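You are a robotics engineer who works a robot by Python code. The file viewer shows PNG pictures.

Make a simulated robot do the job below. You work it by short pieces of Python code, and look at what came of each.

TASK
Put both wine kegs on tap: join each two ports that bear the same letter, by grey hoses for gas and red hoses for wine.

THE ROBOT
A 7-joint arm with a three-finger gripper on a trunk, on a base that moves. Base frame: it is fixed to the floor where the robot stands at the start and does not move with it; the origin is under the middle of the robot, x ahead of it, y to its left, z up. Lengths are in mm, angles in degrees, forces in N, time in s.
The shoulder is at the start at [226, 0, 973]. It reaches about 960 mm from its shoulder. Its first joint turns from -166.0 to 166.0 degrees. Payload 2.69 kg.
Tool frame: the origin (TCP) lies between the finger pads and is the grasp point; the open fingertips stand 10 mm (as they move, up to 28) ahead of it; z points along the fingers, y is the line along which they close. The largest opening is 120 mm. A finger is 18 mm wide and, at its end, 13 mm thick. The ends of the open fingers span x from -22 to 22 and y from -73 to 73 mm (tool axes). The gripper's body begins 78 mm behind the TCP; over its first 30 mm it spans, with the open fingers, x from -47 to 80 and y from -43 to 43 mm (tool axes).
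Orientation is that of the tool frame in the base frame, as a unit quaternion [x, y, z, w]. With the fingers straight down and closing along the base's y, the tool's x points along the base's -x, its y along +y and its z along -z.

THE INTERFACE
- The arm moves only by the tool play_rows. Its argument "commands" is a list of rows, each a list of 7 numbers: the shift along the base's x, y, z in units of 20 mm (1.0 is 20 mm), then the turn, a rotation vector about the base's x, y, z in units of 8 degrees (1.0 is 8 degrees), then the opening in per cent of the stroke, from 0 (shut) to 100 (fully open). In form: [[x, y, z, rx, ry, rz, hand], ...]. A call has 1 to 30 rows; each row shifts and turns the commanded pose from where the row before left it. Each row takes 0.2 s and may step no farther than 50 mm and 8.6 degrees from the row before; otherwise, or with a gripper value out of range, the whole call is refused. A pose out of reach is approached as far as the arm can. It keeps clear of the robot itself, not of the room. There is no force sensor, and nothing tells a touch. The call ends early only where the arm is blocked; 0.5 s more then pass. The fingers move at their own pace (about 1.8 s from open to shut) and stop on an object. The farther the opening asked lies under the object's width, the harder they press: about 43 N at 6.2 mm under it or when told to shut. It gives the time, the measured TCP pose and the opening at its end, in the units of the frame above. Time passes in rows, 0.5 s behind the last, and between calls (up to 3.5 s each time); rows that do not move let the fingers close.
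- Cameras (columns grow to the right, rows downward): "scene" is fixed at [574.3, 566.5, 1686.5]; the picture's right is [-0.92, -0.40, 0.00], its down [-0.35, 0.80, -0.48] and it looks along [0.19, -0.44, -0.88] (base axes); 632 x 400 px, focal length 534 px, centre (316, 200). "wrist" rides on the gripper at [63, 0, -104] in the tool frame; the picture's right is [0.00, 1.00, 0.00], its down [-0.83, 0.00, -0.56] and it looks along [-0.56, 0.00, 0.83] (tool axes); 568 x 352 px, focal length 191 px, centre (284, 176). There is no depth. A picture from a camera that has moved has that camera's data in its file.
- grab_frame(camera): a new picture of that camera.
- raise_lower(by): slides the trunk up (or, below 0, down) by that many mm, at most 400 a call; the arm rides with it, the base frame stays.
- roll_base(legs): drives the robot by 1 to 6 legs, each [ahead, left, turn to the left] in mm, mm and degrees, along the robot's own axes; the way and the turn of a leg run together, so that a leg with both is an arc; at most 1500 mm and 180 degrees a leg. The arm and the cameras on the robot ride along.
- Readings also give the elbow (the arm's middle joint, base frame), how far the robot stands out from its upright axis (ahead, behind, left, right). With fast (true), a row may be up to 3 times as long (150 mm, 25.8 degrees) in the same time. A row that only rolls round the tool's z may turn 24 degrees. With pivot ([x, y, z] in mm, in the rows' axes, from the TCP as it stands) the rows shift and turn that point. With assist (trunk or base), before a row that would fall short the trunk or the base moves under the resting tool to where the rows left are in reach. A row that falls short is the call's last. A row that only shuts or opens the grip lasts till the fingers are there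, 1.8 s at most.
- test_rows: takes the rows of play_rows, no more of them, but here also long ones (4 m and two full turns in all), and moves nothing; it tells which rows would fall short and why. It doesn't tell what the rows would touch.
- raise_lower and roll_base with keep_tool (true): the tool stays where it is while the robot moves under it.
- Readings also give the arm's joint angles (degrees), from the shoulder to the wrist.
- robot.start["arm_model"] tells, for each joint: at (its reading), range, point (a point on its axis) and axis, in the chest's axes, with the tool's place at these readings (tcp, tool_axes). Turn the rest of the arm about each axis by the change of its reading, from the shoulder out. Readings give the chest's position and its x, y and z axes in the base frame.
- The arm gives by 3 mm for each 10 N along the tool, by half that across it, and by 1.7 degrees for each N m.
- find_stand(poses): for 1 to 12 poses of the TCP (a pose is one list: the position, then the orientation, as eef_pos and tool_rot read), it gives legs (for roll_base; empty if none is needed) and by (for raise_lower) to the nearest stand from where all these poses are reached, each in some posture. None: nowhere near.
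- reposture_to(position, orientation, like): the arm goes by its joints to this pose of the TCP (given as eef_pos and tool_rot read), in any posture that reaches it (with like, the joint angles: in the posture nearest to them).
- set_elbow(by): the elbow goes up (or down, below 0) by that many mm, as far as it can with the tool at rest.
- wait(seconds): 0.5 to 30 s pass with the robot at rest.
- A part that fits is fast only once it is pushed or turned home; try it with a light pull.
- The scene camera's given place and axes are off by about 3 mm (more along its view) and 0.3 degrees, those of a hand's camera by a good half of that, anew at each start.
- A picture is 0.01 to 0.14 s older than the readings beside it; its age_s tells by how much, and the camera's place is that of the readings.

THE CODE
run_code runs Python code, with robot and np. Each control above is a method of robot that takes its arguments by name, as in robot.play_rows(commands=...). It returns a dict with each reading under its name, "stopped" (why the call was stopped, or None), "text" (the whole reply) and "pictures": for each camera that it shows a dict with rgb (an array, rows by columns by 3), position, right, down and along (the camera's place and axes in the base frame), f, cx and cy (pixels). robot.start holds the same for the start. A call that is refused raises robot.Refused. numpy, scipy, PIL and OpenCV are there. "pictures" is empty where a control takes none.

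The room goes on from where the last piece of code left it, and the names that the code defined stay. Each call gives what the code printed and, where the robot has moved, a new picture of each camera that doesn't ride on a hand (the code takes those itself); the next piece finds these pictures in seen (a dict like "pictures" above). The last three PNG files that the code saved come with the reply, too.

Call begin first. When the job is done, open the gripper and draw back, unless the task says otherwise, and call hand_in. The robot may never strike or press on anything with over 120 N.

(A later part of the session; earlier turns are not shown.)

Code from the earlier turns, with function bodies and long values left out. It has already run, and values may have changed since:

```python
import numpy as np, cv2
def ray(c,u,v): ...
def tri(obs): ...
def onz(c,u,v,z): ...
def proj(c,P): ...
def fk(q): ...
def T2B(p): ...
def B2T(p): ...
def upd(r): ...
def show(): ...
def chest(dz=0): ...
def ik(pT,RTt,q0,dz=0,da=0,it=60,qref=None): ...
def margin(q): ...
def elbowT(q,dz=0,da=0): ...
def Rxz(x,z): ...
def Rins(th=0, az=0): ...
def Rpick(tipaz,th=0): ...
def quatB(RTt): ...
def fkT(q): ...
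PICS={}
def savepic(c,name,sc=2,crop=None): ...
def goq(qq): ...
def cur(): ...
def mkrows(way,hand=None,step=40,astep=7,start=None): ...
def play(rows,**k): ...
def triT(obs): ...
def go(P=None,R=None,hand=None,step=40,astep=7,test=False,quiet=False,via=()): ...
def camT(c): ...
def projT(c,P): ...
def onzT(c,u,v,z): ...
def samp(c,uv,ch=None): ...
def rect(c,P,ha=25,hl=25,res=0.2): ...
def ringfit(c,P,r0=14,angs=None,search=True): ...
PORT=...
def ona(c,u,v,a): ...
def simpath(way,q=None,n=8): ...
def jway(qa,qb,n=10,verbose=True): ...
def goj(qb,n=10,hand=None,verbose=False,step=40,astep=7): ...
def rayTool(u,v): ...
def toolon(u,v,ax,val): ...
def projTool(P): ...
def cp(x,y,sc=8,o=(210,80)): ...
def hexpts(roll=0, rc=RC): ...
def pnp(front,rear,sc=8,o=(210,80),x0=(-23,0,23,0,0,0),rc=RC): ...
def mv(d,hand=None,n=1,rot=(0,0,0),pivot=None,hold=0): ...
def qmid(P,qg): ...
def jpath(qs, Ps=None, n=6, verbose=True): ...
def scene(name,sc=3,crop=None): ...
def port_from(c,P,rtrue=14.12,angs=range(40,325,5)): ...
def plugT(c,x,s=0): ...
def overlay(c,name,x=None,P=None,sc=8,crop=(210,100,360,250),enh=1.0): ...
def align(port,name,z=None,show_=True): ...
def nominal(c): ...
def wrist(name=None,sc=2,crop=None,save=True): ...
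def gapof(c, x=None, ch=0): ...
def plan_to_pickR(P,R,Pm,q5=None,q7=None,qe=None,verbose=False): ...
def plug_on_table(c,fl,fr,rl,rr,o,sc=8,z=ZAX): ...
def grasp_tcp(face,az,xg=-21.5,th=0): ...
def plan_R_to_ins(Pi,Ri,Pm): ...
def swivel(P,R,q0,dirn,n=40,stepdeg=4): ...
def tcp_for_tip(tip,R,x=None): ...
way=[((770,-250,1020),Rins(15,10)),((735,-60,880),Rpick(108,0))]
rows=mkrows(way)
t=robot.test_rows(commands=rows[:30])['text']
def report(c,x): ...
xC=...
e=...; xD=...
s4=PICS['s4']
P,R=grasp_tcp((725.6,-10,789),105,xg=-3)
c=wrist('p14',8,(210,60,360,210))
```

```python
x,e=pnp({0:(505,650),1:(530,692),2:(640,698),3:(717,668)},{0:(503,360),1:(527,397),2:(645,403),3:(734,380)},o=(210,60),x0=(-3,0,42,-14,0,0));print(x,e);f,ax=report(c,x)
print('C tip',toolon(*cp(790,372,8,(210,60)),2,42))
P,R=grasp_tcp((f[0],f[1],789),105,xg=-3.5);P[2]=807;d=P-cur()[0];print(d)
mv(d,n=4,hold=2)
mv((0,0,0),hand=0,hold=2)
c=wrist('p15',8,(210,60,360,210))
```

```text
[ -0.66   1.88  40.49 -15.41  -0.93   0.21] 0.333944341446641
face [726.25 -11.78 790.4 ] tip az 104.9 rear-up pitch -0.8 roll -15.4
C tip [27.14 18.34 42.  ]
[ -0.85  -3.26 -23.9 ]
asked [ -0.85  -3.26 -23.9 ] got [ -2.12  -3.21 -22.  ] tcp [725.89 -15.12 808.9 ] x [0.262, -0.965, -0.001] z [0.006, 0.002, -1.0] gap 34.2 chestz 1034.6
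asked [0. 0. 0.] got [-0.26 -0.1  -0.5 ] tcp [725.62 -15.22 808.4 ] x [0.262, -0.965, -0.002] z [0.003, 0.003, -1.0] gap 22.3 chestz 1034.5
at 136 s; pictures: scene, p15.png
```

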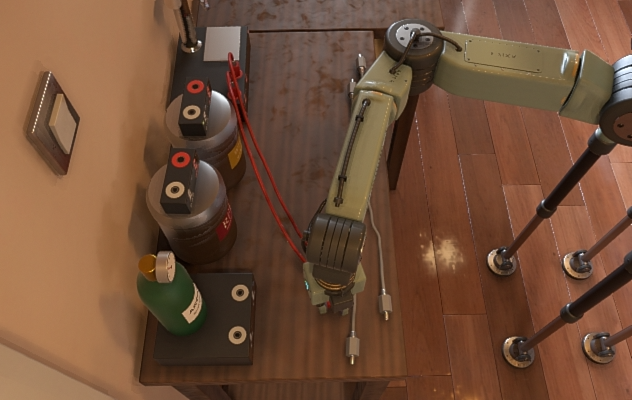

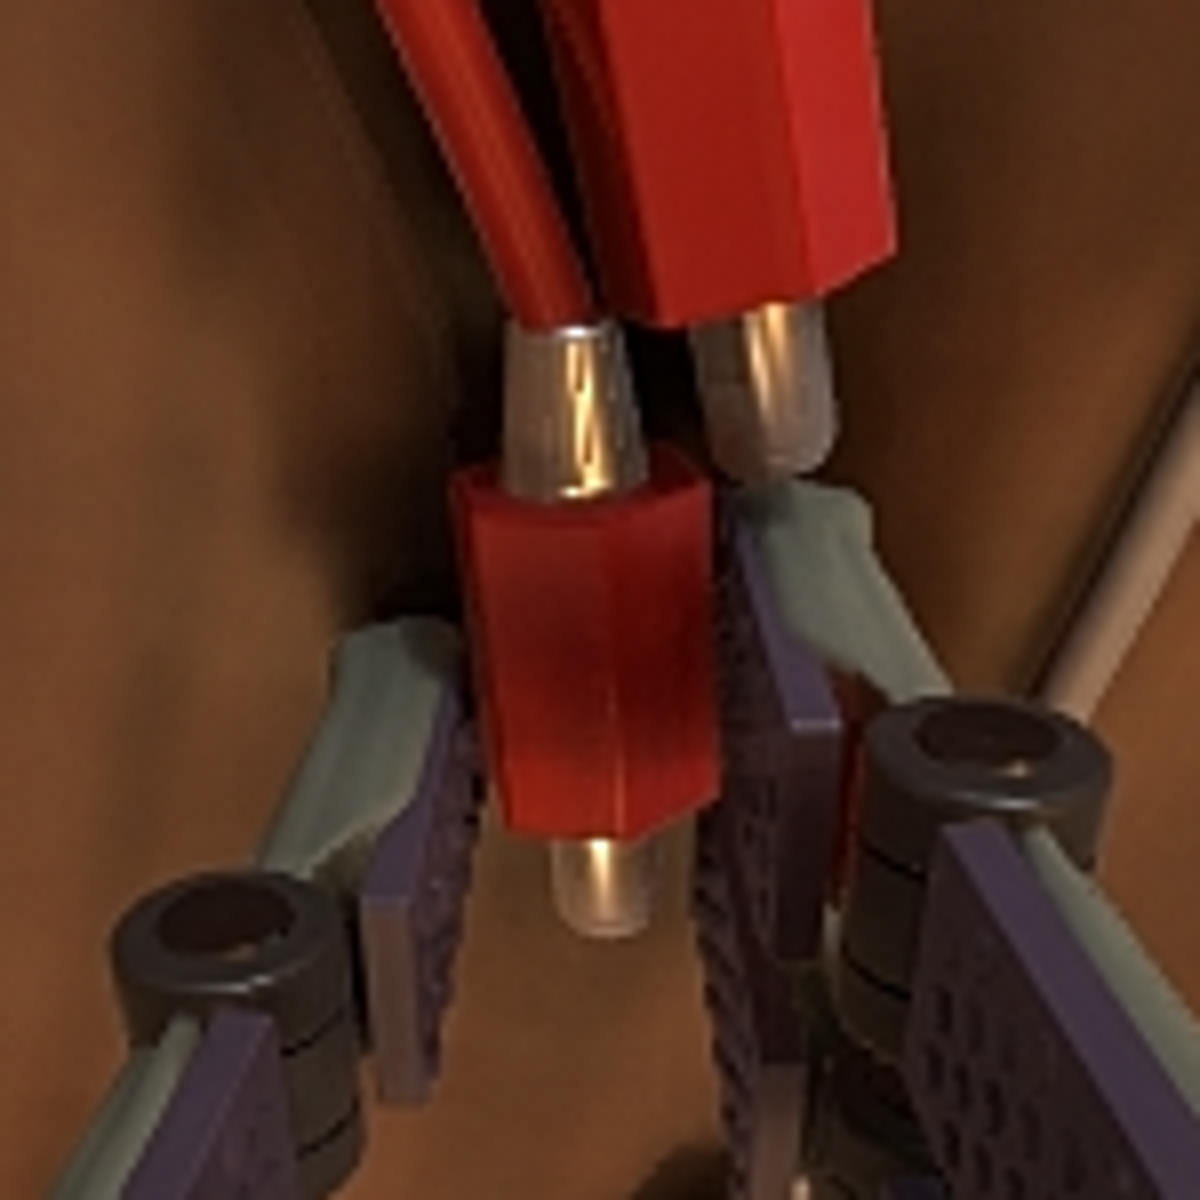

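```python
mv((0,0,4),n=1,hold=0)
mv((50,10,0),n=6,hold=1)
mv((0,0,-3),n=1,hold=1)
mv((0,0,0),hand=36,hold=2)
mv((4,-16,30),n=4,hold=3)
upd(robot.wait(seconds=2))
c=wrist('p16',8,(210,60,360,210))
```

```text
asked [0. 0. 4.] got [ 0.55 -0.25  2.3 ] tcp [726.17 -15.47 810.7 ] x [0.262, -0.965, -0.001] z [0.006, 0.002, -1.0] gap 22.3 chestz 1034.4
asked [50. 10.  0.] got [48.84  9.14  0.6 ] tcp [775.01  -6.32 811.3 ] x [0.262, -0.965, -0.002] z [0.003, 0.003, -1.0] gap 22.3 chestz 1038.3
asked [ 0.  0. -3.] got [ 0.29  1.85 -3.3 ] tcp [775.3   -4.48 808.  ] x [0.262, -0.965, -0.001] z [0.006, 0.002, -1.0] gap 22.3 chestz 1038.2
asked [0. 0. 0.] got [-0.83 -1.6   0.4 ] tcp [774.46  -6.08 808.4 ] x [0.262, -0.965, -0.001] z [0.006, 0.002, -1.0] gap 43.3 chestz 1038.3
asked [  4. -16.  30.] got [  5.17 -15.96  29.4 ] tcp [779.63 -22.04 837.8 ] x [0.262, -0.965, -0.001] z [0.006, 0.002, -1.0] gap 43.3 chestz 1038.3
at 145 s; pictures: scene, p16.png
```

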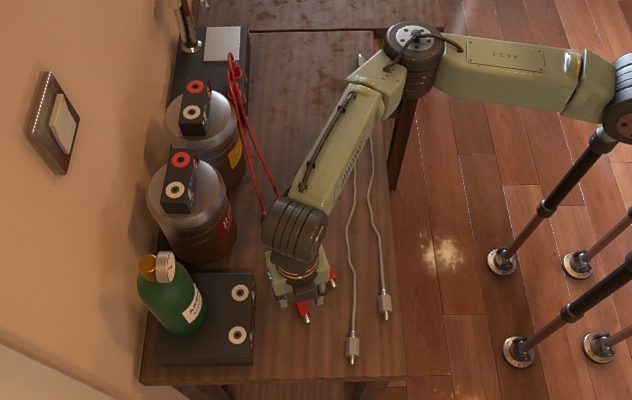

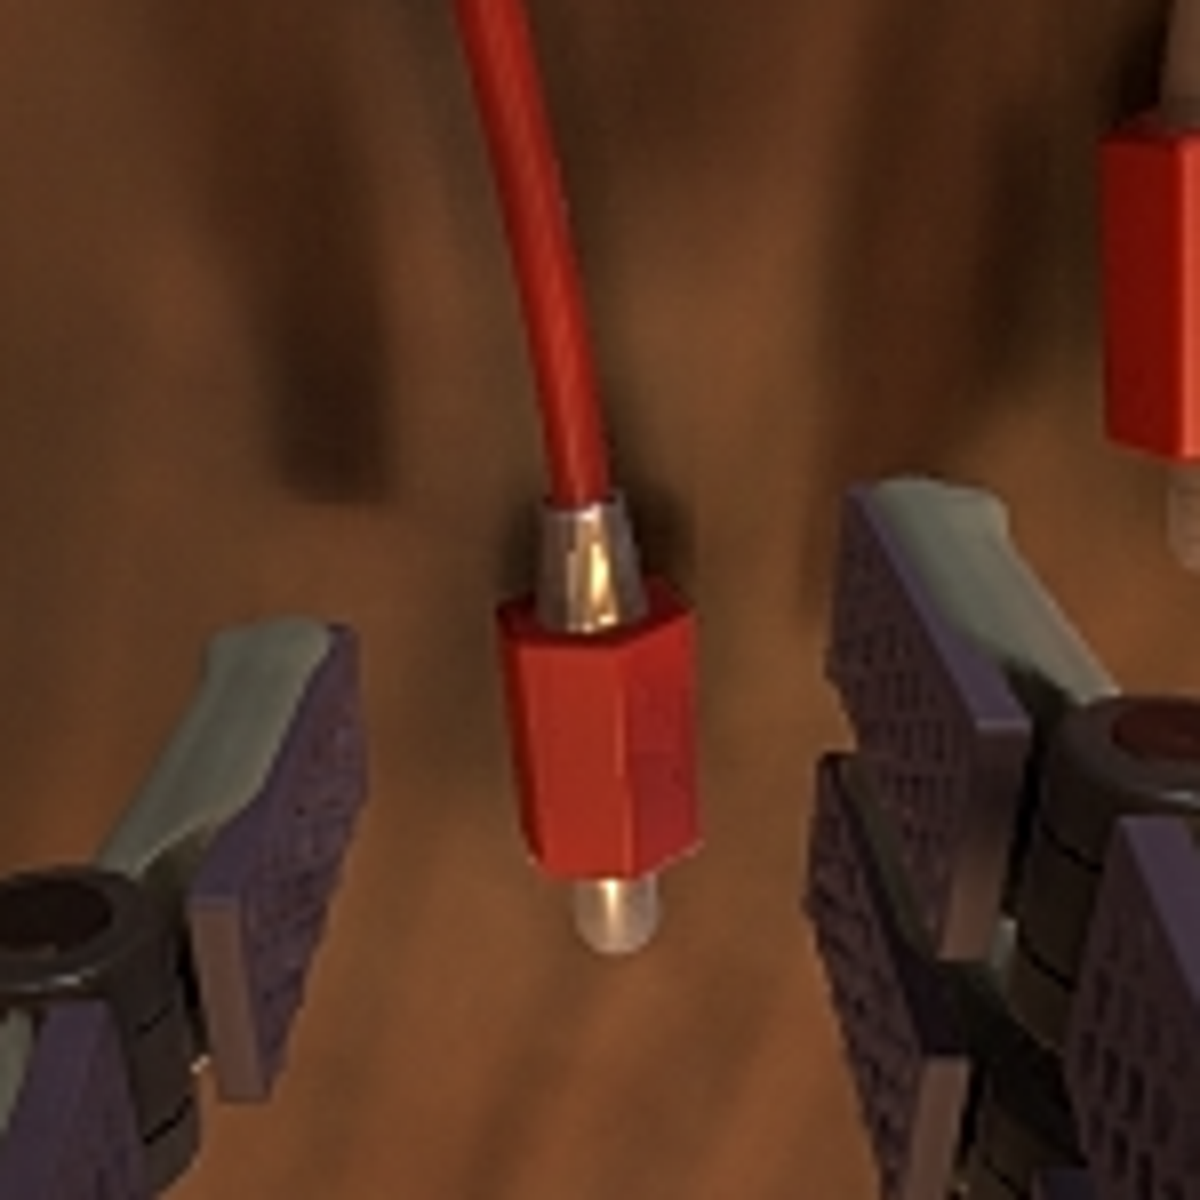

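```python
x,e=pnp({0:(520,837),1:(545,876),2:(636,879),3:(703,840)},{0:(497,606),1:(521,642),2:(620,646),3:(694,611)},o=(210,60),x0=(-20,0,48,-14,0,0));print(x,e);f,ax=report(c,x)
az=np.degrees(np.arctan2(-ax[1],-ax[0]))
P,R=grasp_tcp((f[0],f[1],789),az,xg=-21.5);print(P)
go(P+[0,0,12],R,hand=32,step=12)
c=wrist('p17',8,(210,80,360,230))
```

```text
[-28.6    2.18  51.88 -14.02  -2.05  -4.57] 0.24227523364380069
face [770.74   6.25 788.23] tip az 109.5 rear-up pitch -2.6 roll -14.0
[777.91 -14.01 808.  ]
t 145.9 tcpT [778.04 -13.19 817.4 ] x [0.331, -0.944, 0.004] z [0.001, -0.004, -1.0] gap 37.6 
 q [16.3, 88.8, -86.5, 82.8, 88.3, -93.5, -43.8] elbowT [ 596.76 -326.16 1031.9 ] base [119.3, -222.6, 23.3] chestz 1038.3
at 146 s; pictures: scene, p17.png
```

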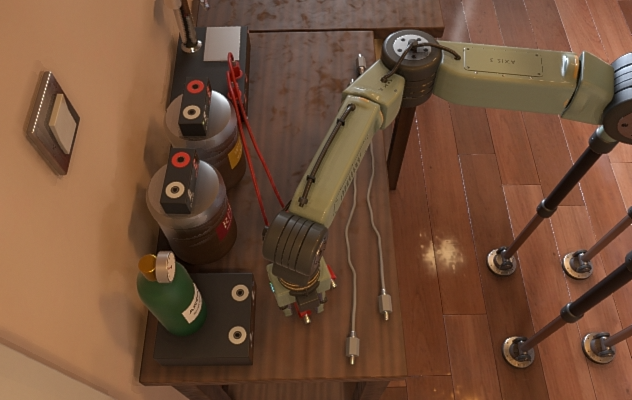

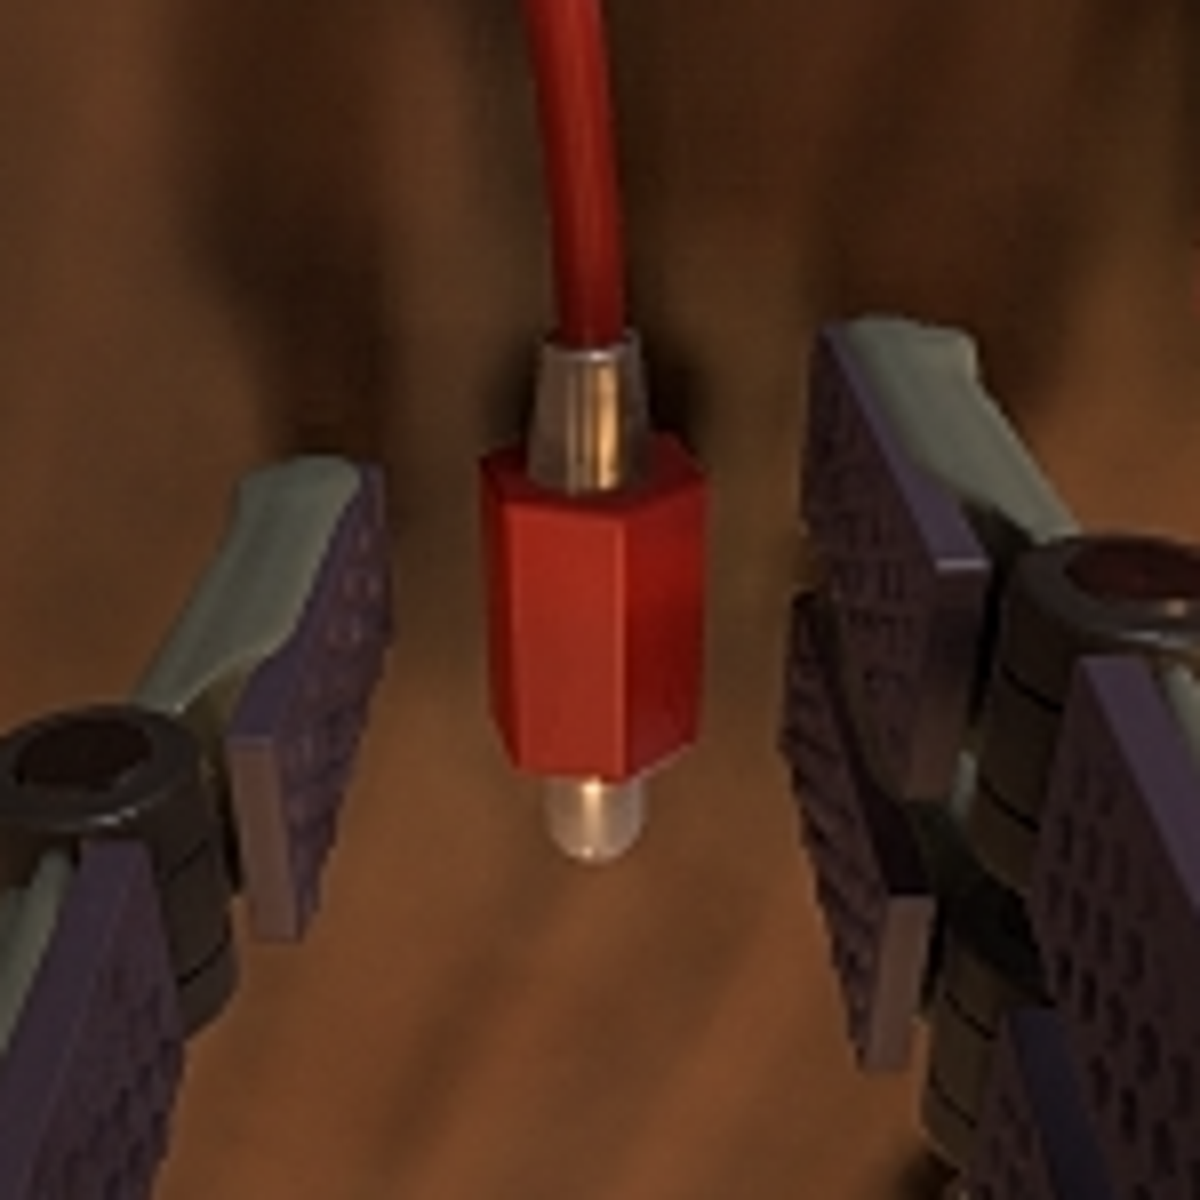

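```python
def finish_grasp(c,x,xg=-22,name='g'):
    o=B2T(c['position']);f,ax=plugT(c,x);m=f+ax*14;m=o+(m-o)*(789.5-o[2])/(m[2]-o[2]);ah=ax*[1,1,0];ah/=np.linalg.norm(ah);f=m-ah*14
    P=f-c['R']@np.array([xg,0,19.]);P[2]=805.5;d=P-c['tcp'];print('face',f,'move',d)
    mv(d,n=4,hold=2);mv((0,0,0),hand=0,hold=2);mv((0,0,25),n=5,hold=2)
    return wrist(name,8,(210,80,360,230))
x,e=pnp({0:(491,718),1:(520,771),2:(627,778),3:(699,737)},{0:(480,462),1:(510,507),2:(622,515),3:(710,478)},x0=(-20,0,30,-14,0,0));print(x,e)
c=finish_grasp(c,x,name='p18')
```

```text
[-22.14   0.29  30.76 -13.03  -1.94  -1.02] 0.28127116834031374
face [771.06   5.81 789.5 ] move [  0.28  -1.67 -11.9 ]
asked [  0.28  -1.67 -11.9 ] got [ 0.21 -3.17 -8.  ] tcp [778.25 -16.36 809.4 ] x [0.331, -0.944, 0.002] z [0.001, -0.001, -1.0] gap 37.6 chestz 1038.5
asked [0. 0. 0.] got [-0.27  0.12 -0.2 ] tcp [777.98 -16.24 809.2 ] x [0.331, -0.944, 0.005] z [-0.0, -0.006, -1.0] gap 21.2 chestz 1038.3
asked [ 0.  0. 25.] got [ 0.43  0.46 21.8 ] tcp [778.41 -15.77 831.  ] x [0.331, -0.944, 0.006] z [-0.002, -0.007, -1.0] gap 21.2 chestz 1038.2
at 151 s; pictures: scene, p18.png
```

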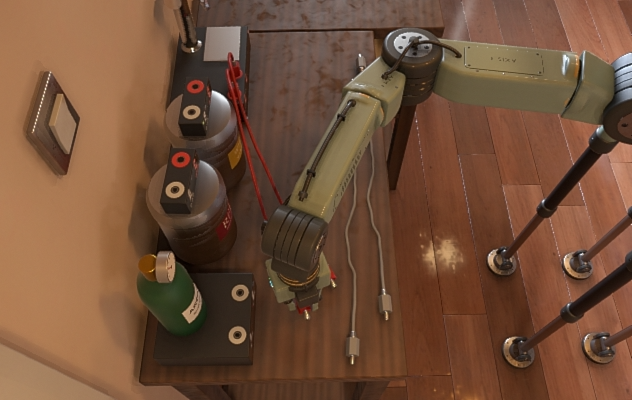

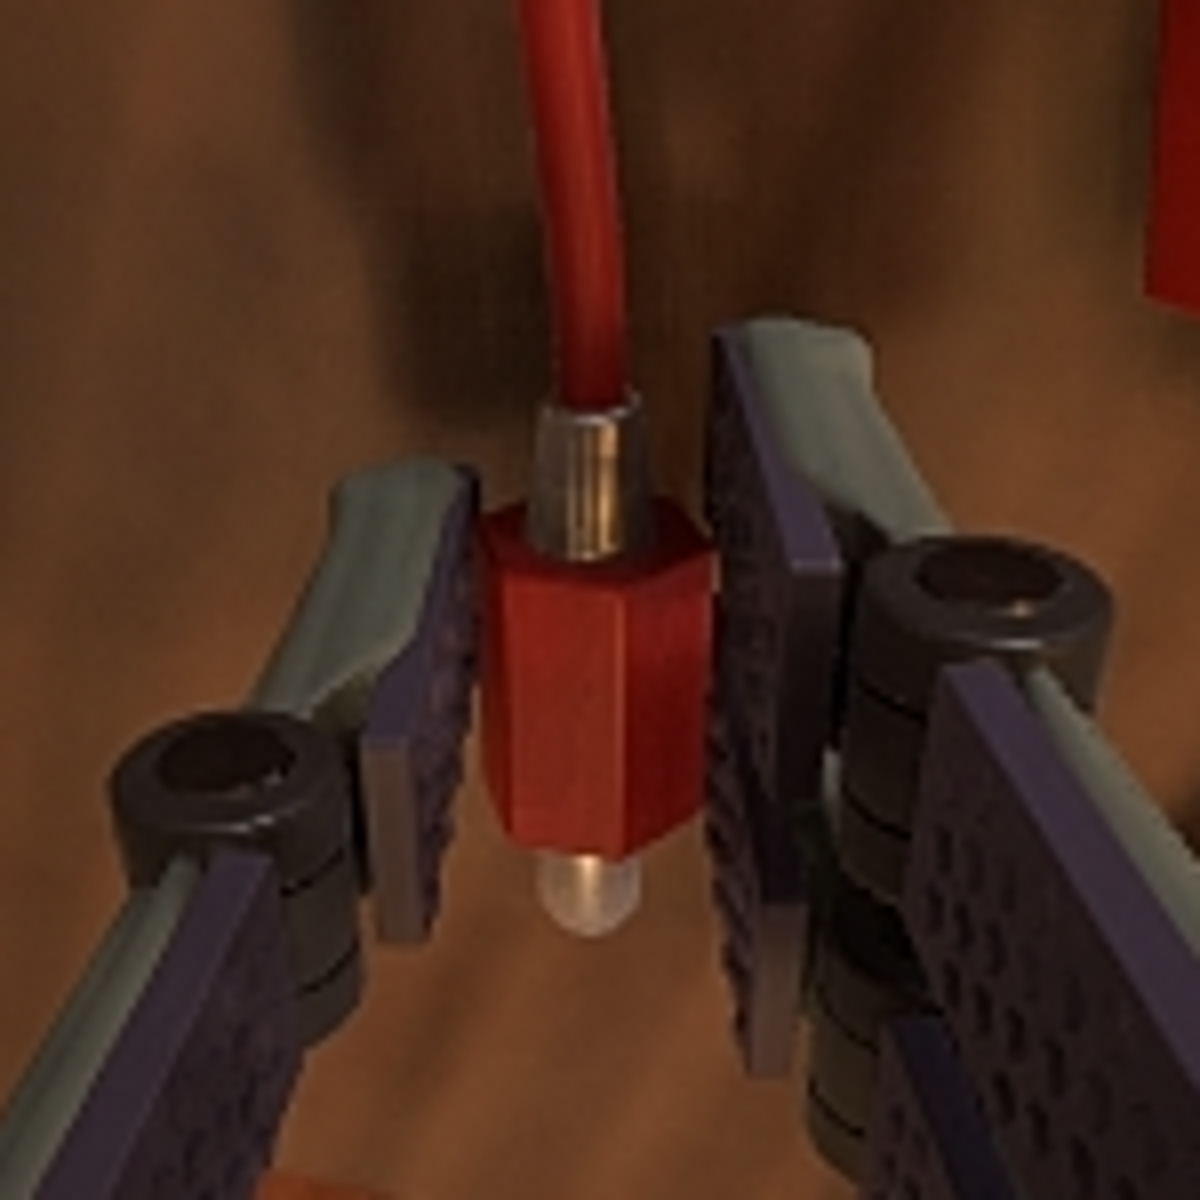

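```python
GR,e=pnp({0:(482,790),1:(510,848),2:(623,858),3:(704,815)},{0:(472,522),1:(503,574),2:(621,585),3:(716,546)},x0=(-22,0,20,-14,0,0));print(GR,e)
way=[((785,-50,880),Rpick(110,0)),((820,-170,1010),Rins(0,5))]
simpath(way)
rows=mkrows(way,step=20,astep=5);t=robot.test_rows(commands=rows[:30])['text'];print(len(rows),t)
if 'every row' in t:
    play(rows);show();c=wrist('i26',2);scene('s5',3,(130,0,450,400))
```

```text
[-23.53  -0.04  19.24 -14.08  -2.91  -0.62] 0.32465986960188703
[785. -50. 880.] [ 20.  93. -82.  84.  92. -99. -47.] 0.0 elb [ 590.74 -350.16 1060.09] wr [ 784.93  -49.99 1115.42]
[ 820. -170. 1010.] [  50.  116. -108.  134.   -1.  -74.  -58.] 0.001 elb [ 475.51 -486.42 1186.96] wr [ 585.45 -190.68 1010.  ]
27 every row is in reach
t 157.4 tcpT [ 819.37 -169.97 1009.8 ] x [0.008, -0.001, 1.0] z [0.996, 0.086, -0.008] gap 21.5 
 q [53.4, 106.7, -100.4, 133.6, -0.3, -72.8, -70.2] elbowT [ 471.37 -514.48 1125.8 ] base [119.3, -222.6, 23.3] chestz 1029.1
at 157 s; pictures: scene, i26.png, s5.png
```

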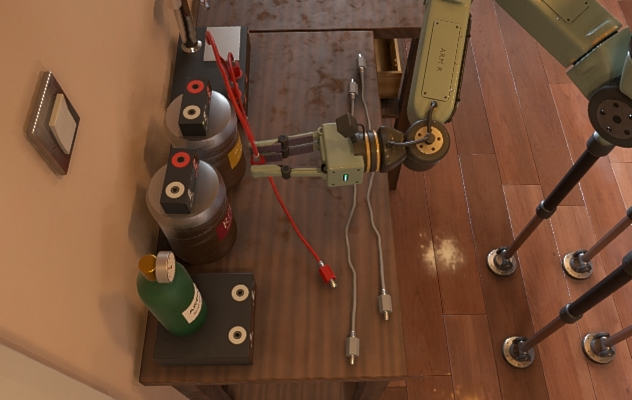

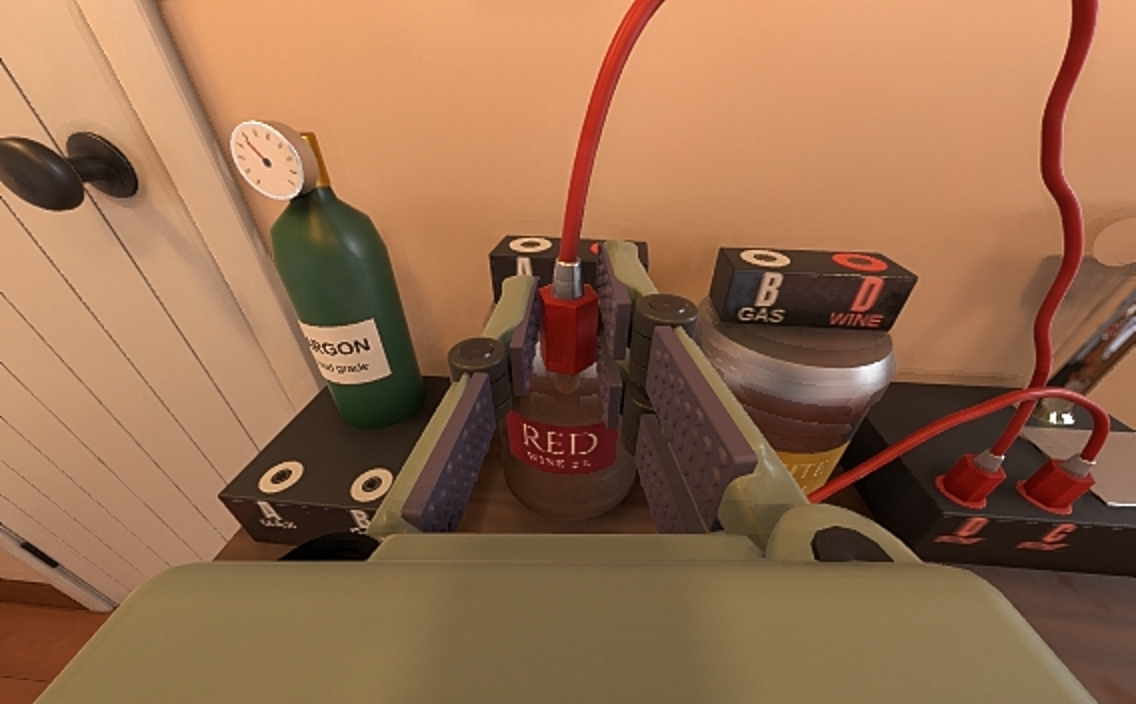

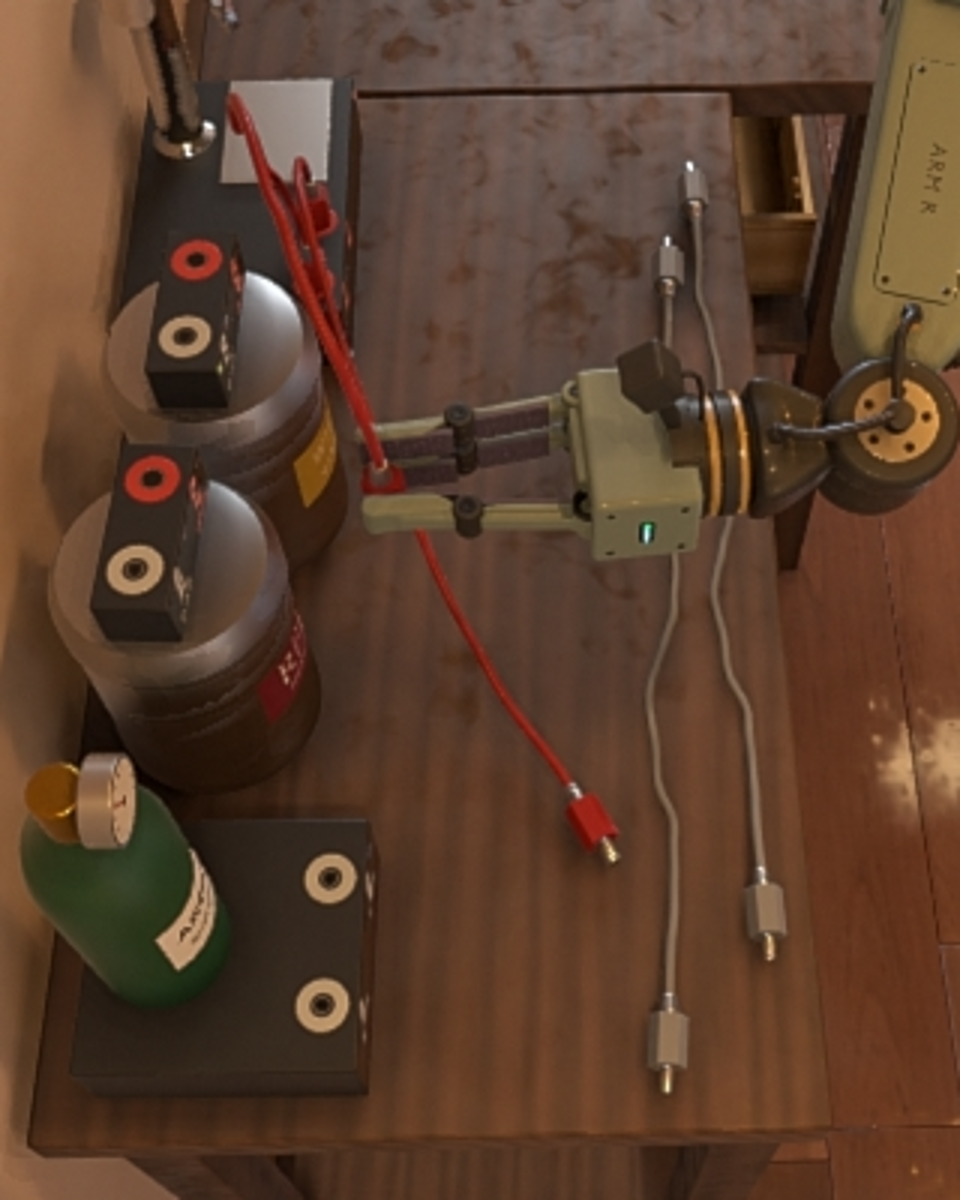

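```python
R=Rins(-1.5);P=tcp_for_tip(np.array(PORT['kD'])+[0,0,14],R);print(P)
go(P,R,step=15,via=[((860,-260,1055),R),(P+[-30,10,15],R)],test=True)
d=align(PORT['kD'],'i27');savepic(PICS['i27'],'i27b',8,(210,100,360,250))
```

```text
[ 931.53 -332.47 1042.01]
t 161.2 tcpT [ 933.2  -332.73 1041.9 ] x [-0.035, 0.0, 0.999] z [0.999, 0.009, 0.035] gap 21.5 
 q [64.1, 104.3, -98.9, 111.7, -5.8, -46.2, -69.4] elbowT [ 423.22 -552.59 1110.9 ] base [119.3, -222.6, 23.3] chestz 1029.0
ring on z [ 949.24 -333.1   990.  ] r 13.93 n 57 sd 0.17 -> by size [ 950.92 -333.1   988.47]
tip [ 952.99 -332.59 1004.06] axis [0.02 0.01 1.  ] port-tip [ -3.75  -0.51 -14.06]
at 161 s; pictures: scene, i27.png, i27b.png
```

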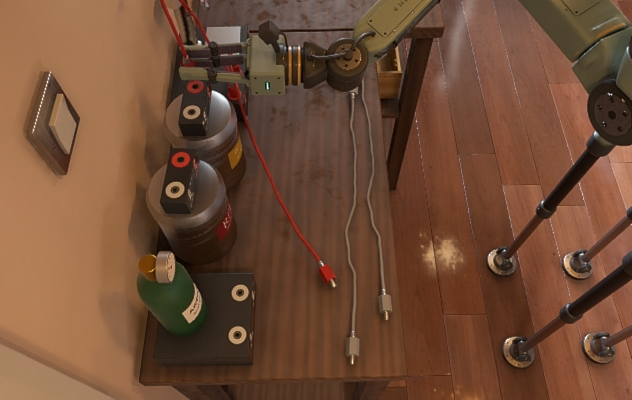

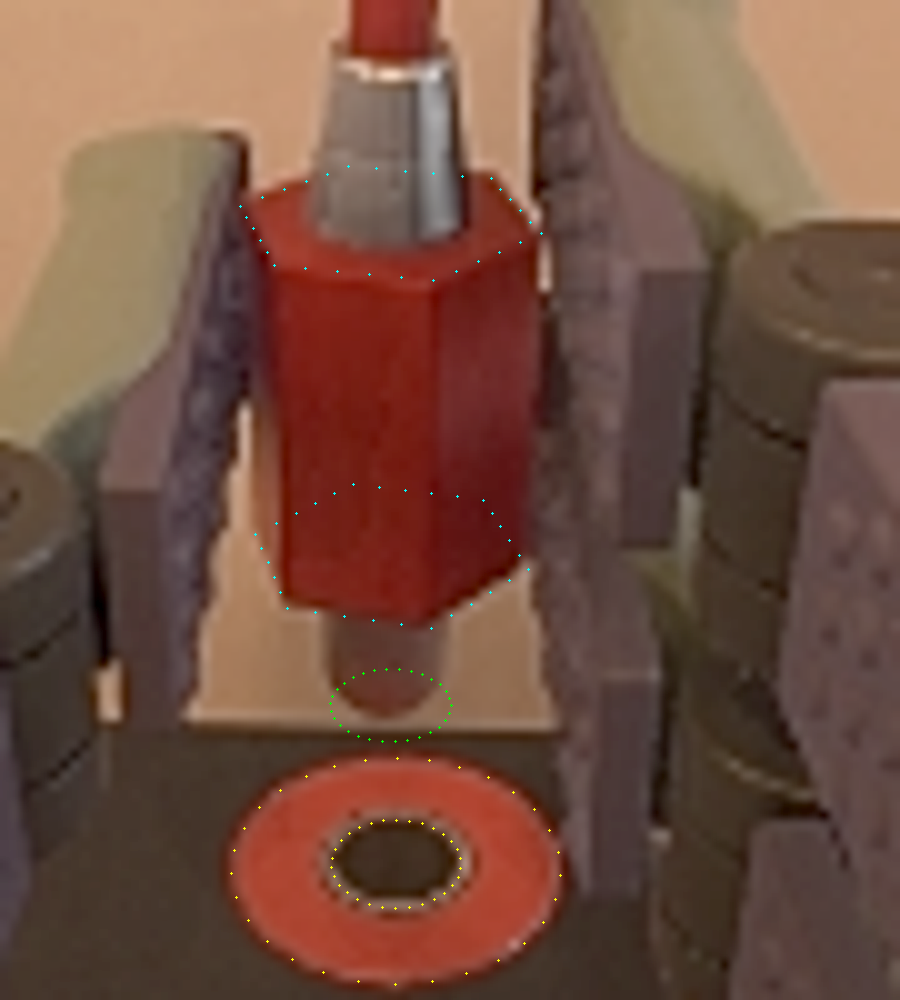

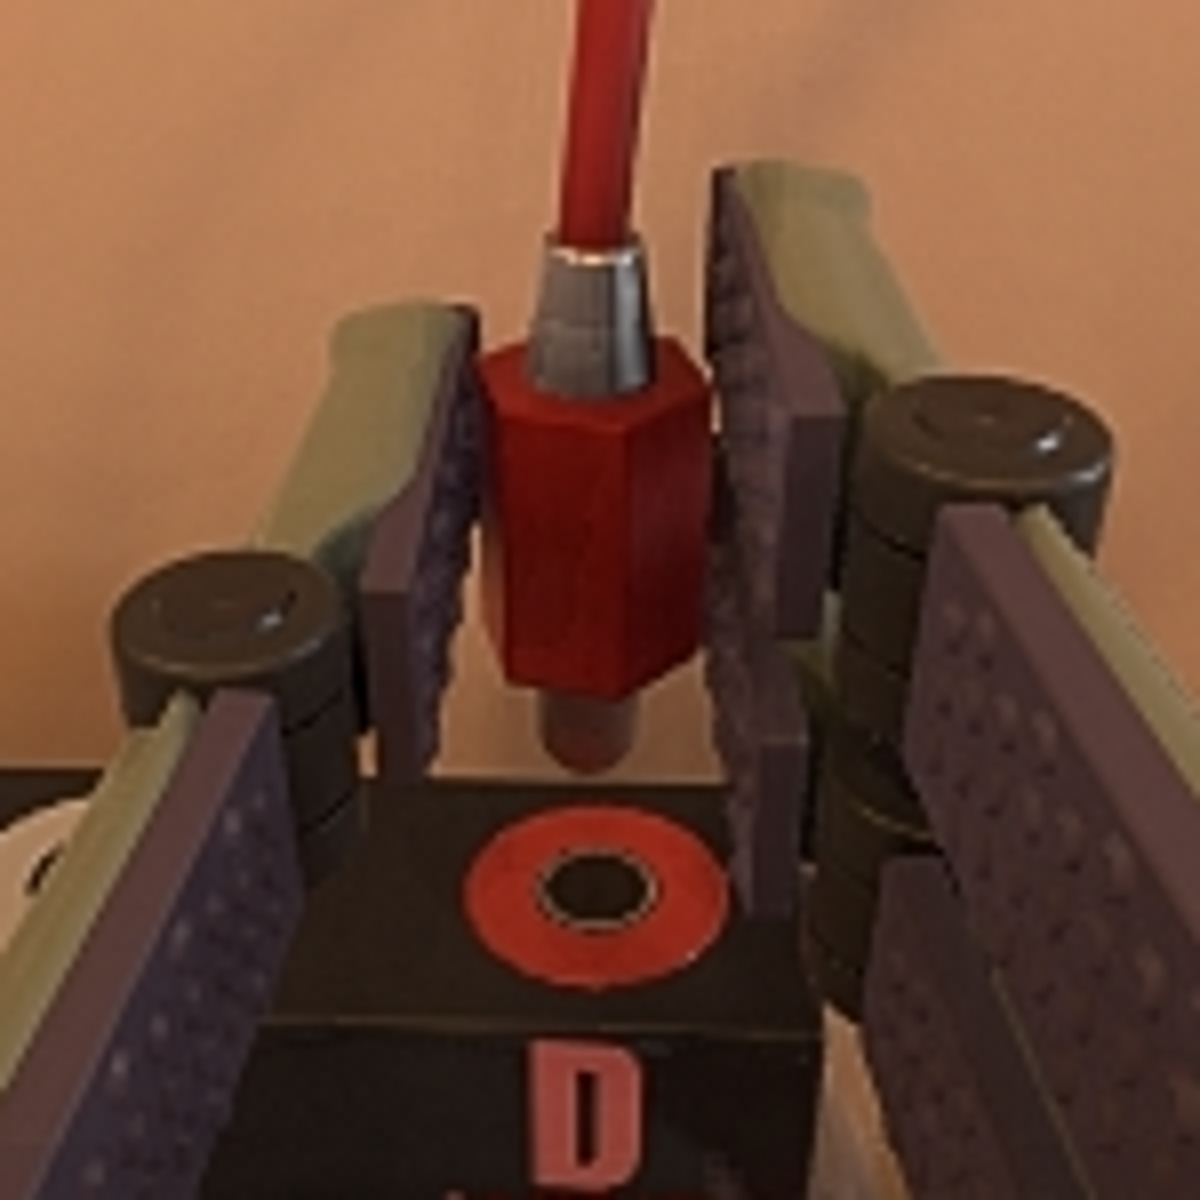

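```python
GR,e=pnp({0:(478,632),1:(504,684),2:(620,699),3:(700,655)},{0:(476,360),1:(502,416),2:(625,427),3:(714,386)},o=(210,100),x0=(-22,0,20,-14,0,0));print(GR,e)
c=PICS['i27'];f=port_from(c,PORT['kD']);tip,ax=plugT(c,GR,-15);print(tip,ax)
PORT['kD']=(950.5,-333,989.3)
pm=(f[0]+f[1])/2;d=pm-tip;print(d)
mv((d[0]+0.8,d[1],d[2]+3.5),n=4,hold=2)
d=align(PORT['kD'],'i28')
```

```text
[-23.79  -0.45  19.64 -13.65  -3.     0.32] 0.36671067421496406
ring on z [ 949.24 -333.1   990.  ] r 13.93 n 57 sd 0.17 -> by size [ 950.92 -333.1   988.47]
[ 953.4  -331.93 1003.81] [ 0.02 -0.01  1.  ]
[ -3.32  -1.16 -14.58]
asked [ -2.52  -1.16 -11.08] got [ -4.46  -1.6  -10.7 ] tcp [ 928.74 -334.33 1031.2 ] x [-0.036, 0.0, 0.999] z [0.999, 0.006, 0.036] gap 21.5 chestz 1034.0
ring on z [ 950.42 -333.24  989.3 ] r 14.34 n 43 sd 0.16 -> by size [ 948.44 -333.27  990.87]
tip [ 948.99 -333.61  993.14] axis [ 0.02 -0.01  1.  ] port-tip [ 1.43  0.36 -3.84]
at 163 s; pictures: scene, i28.png
```

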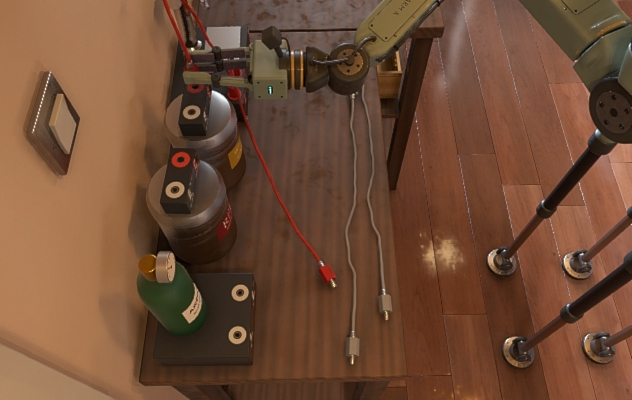

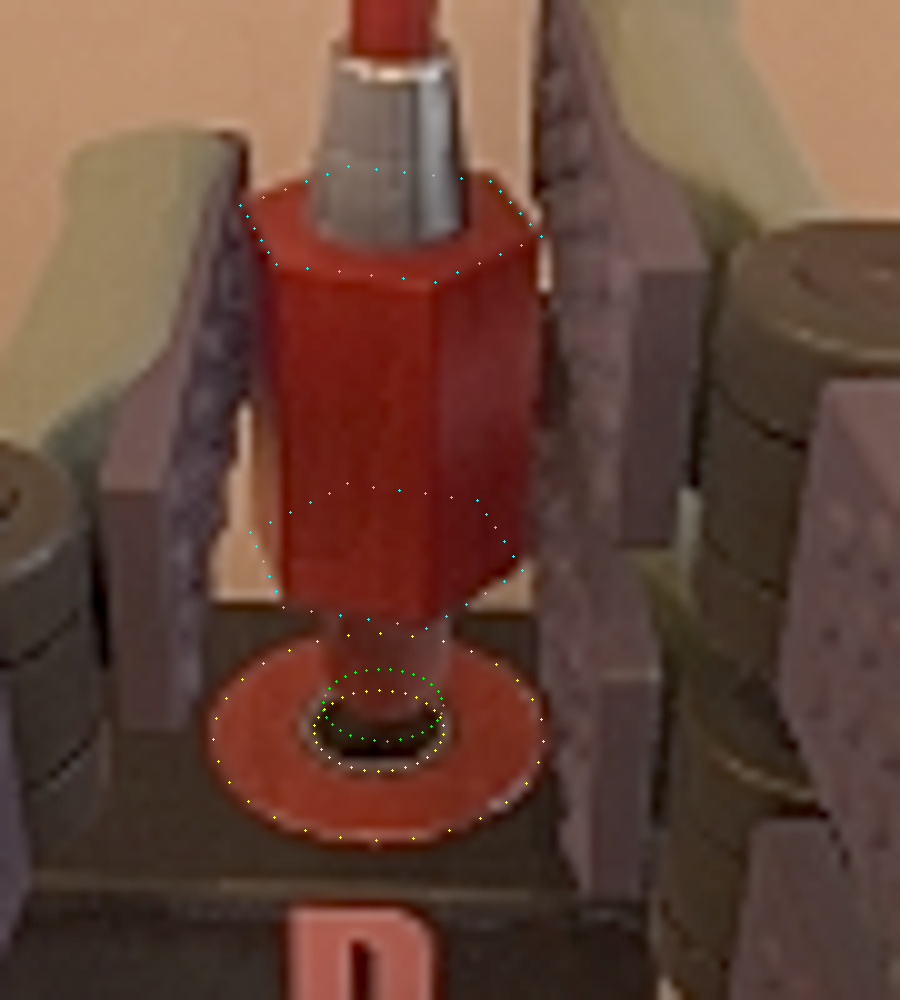

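```python
mv((1.2,0.3,-1.5),n=1,hold=1)
mv((0,0,-7),n=4,hold=2)
d=align(PORT['kD'],'i29');print(gapof(PICS['i29']))
```

```text
asked [ 1.2  0.3 -1.5] got [ 1.99  0.52 -1.3 ] tcp [ 930.73 -333.8  1029.9 ] x [-0.036, 0.002, 0.999] z [0.999, 0.008, 0.036] gap 21.5 chestz 1033.9
asked [ 0.  0. -7.] got [-0.57  0.92 -7.  ] tcp [ 930.16 -332.89 1022.9 ] x [-0.033, 0.001, 0.999] z [0.999, 0.008, 0.033] gap 21.5 chestz 1034.0
ring on z [ 949.4  -332.45  989.3 ] r 14.31 n 24 sd 0.14 -> by size [ 947.73 -332.47  990.54]
tip [ 950.3  -332.17  984.78] axis [ 0.02 -0.01  1.  ] port-tip [-0.9  -0.29  4.52]
[11.4 11.4 11.7 12.  11.7]
at 164 s; pictures: scene, i29.png
```

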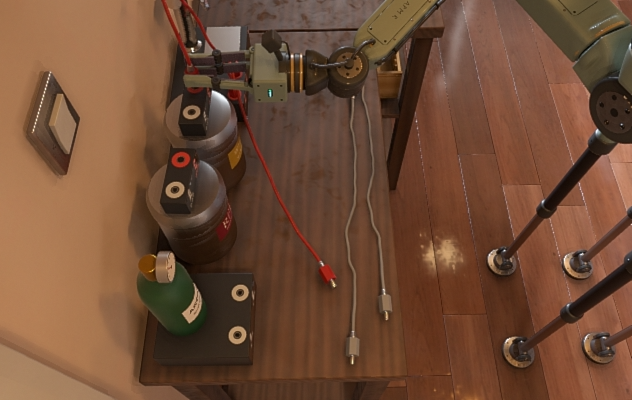

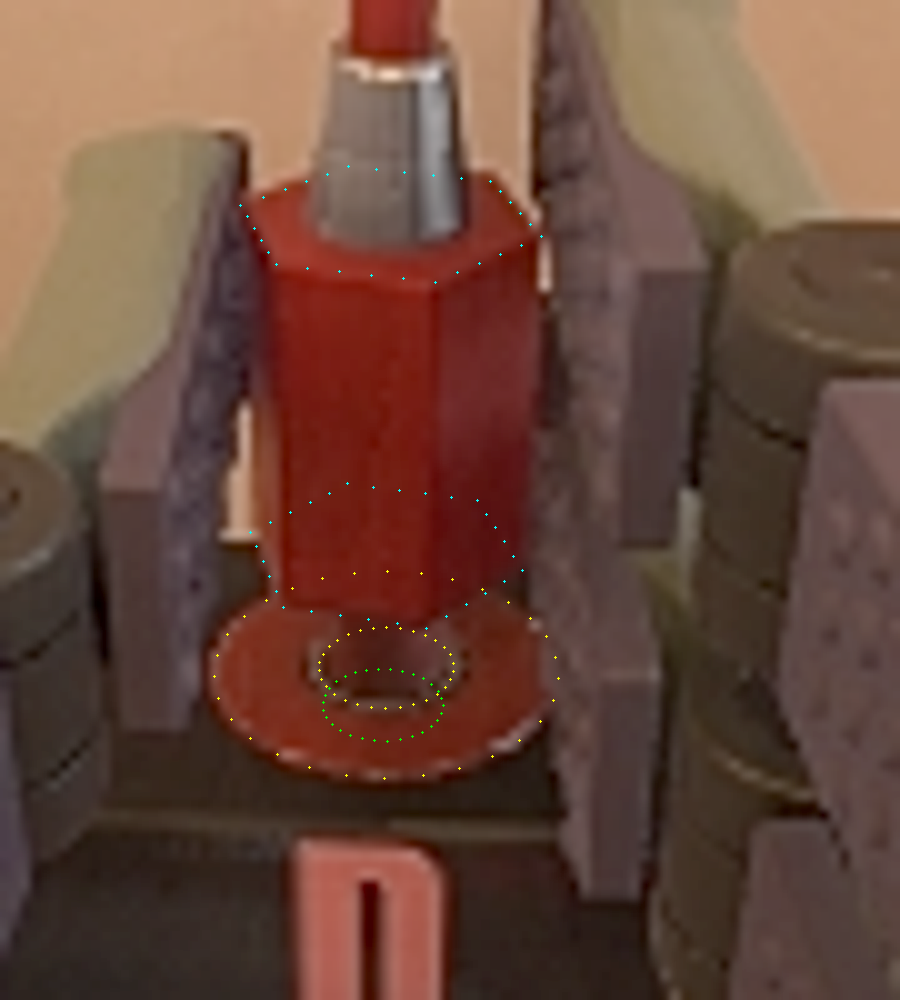

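```python
def pushsteps(steps,lat=(0,0)):
    for i,dz in enumerate(steps):
        mv((lat[0] if i==0 else 0,lat[1] if i==0 else 0,dz),n=2,hold=1)
        c=wrist('t',save=False);print('   gap',gapof(c))
pushsteps((-4,-4,-4,-4))
d=align(PORT['kD'],'i30')
```

```text
asked [ 0.  0. -4.] got [ 0.07 -0.58 -0.3 ] tcp [ 930.23 -333.47 1022.6 ] x [-0.042, 0.002, 0.999] z [0.999, 0.006, 0.042] gap 21.5 chestz 1034.1
   gap [9.4 9.2 8.9 9.2 9.3]
asked [ 0.  0. -4.] got [-1.34 -0.05 -4.2 ] tcp [ 928.89 -333.52 1018.4 ] x [-0.041, 0.003, 0.999] z [0.999, 0.008, 0.041] gap 21.5 chestz 1034.1
   gap [ 5.7  5.5 15.8  5.5  5.6]
asked [ 0.  0. -4.] got [ 2.29 -0.27 -1.  ] tcp [ 931.18 -333.79 1017.4 ] x [-0.044, 0.002, 0.999] z [0.999, 0.006, 0.044] gap 21.5 chestz 1034.2
   gap [4.  4.6 4.2 4.5 4.6]
asked [ 0.  0. -4.] got [-1.6   0.83 -3.8 ] tcp [ 929.58 -332.95 1013.6 ] x [-0.05, 0.003, 0.999] z [0.999, 0.009, 0.05] gap 21.5 chestz 1034.2
   gap [1.1 1.6 1.5 1.7 1.7]
tip [ 950.36 -332.29  975.82] axis [ 0.   -0.01  1.  ] port-tip None
at 167 s; pictures: scene, i30.png
```

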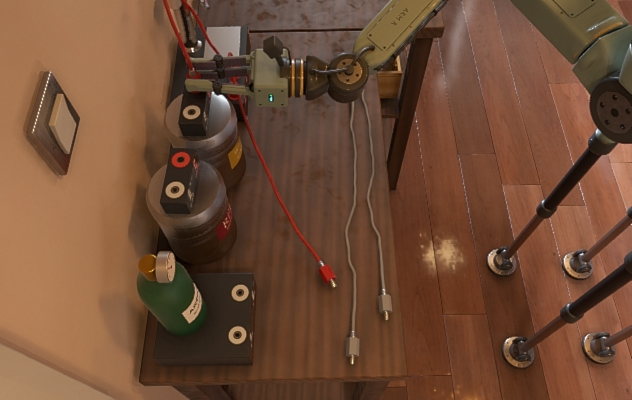

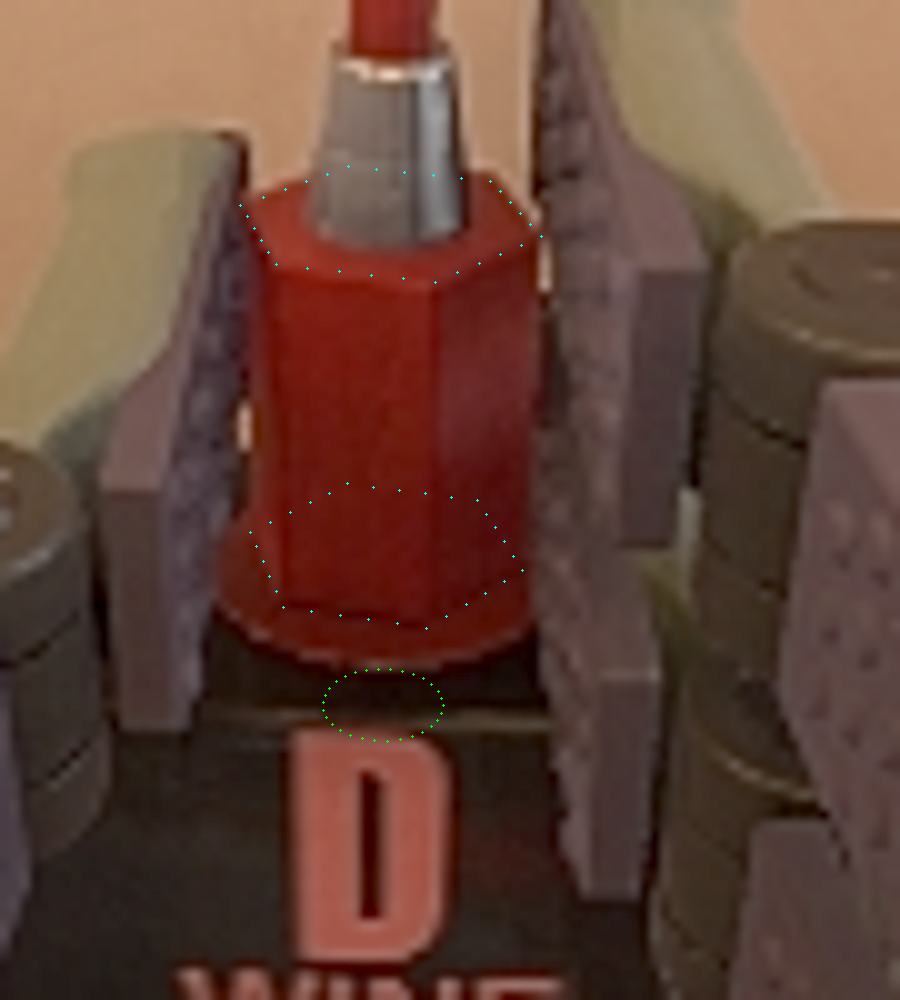

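```python
mv((0,0,6.5),n=2,hold=1)
mv((0,0,0),hand=27,hold=1)
mv((3,0,6),rot=(0,3,0),n=2,hold=1)
wrist('i31',10,(245,125,335,225))
mv((0,0,0),hand=0,hold=1)
for k,dz in enumerate((-5,-4,-3)):
    mv((0,0,dz),n=2,hold=1)
    if k>=1: wrist('i32_%d'%k,10,(245,125,335,225))
```

```text
asked [0.  0.  6.5] got [ 0.27 -0.12  0.2 ] tcp [ 929.86 -333.08 1013.8 ] x [-0.036, 0.0, 0.999] z [0.999, 0.006, 0.036] gap 21.5 chestz 1033.7
asked [0. 0. 0.] got [ 0.91 -0.41  0.8 ] tcp [ 930.77 -333.49 1014.6 ] x [-0.035, -0.001, 0.999] z [0.999, -0.001, 0.035] gap 32.1 chestz 1033.9
asked [3. 0. 6.] got [ 2.74 -0.25  4.8 ] tcp [ 933.51 -333.74 1019.4 ] x [0.021, 0.003, 1.0] z [1.0, 0.0, -0.021] gap 32.1 chestz 1033.8
asked [0. 0. 0.] got [0.12 0.5  0.1 ] tcp [ 933.62 -333.25 1019.5 ] x [0.023, 0.004, 1.0] z [1.0, 0.005, -0.023] gap 21.2 chestz 1033.9
asked [ 0.  0. -5.] got [-0.08 -1.39  0.7 ] tcp [ 933.54 -334.64 1020.2 ] x [0.008, 0.004, 1.0] z [1.0, -0.001, -0.008] gap 21.2 chestz 1034.1
asked [ 0.  0. -4.] got [-0.36  0.17 -1.3 ] tcp [ 933.18 -334.47 1018.9 ] x [0.006, 0.006, 1.0] z [1.0, -0.003, -0.006] gap 21.2 chestz 1033.4
asked [ 0.  0. -3.] got [-0.18  0.08 -0.1 ] tcp [ 932.99 -334.39 1018.8 ] x [0.002, 0.008, 1.0] z [1.0, -0.001, -0.002] gap 21.2 chestz 1033.4
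at 173 s; pictures: scene, i31.png, i32_1.png, i32_2.png
```

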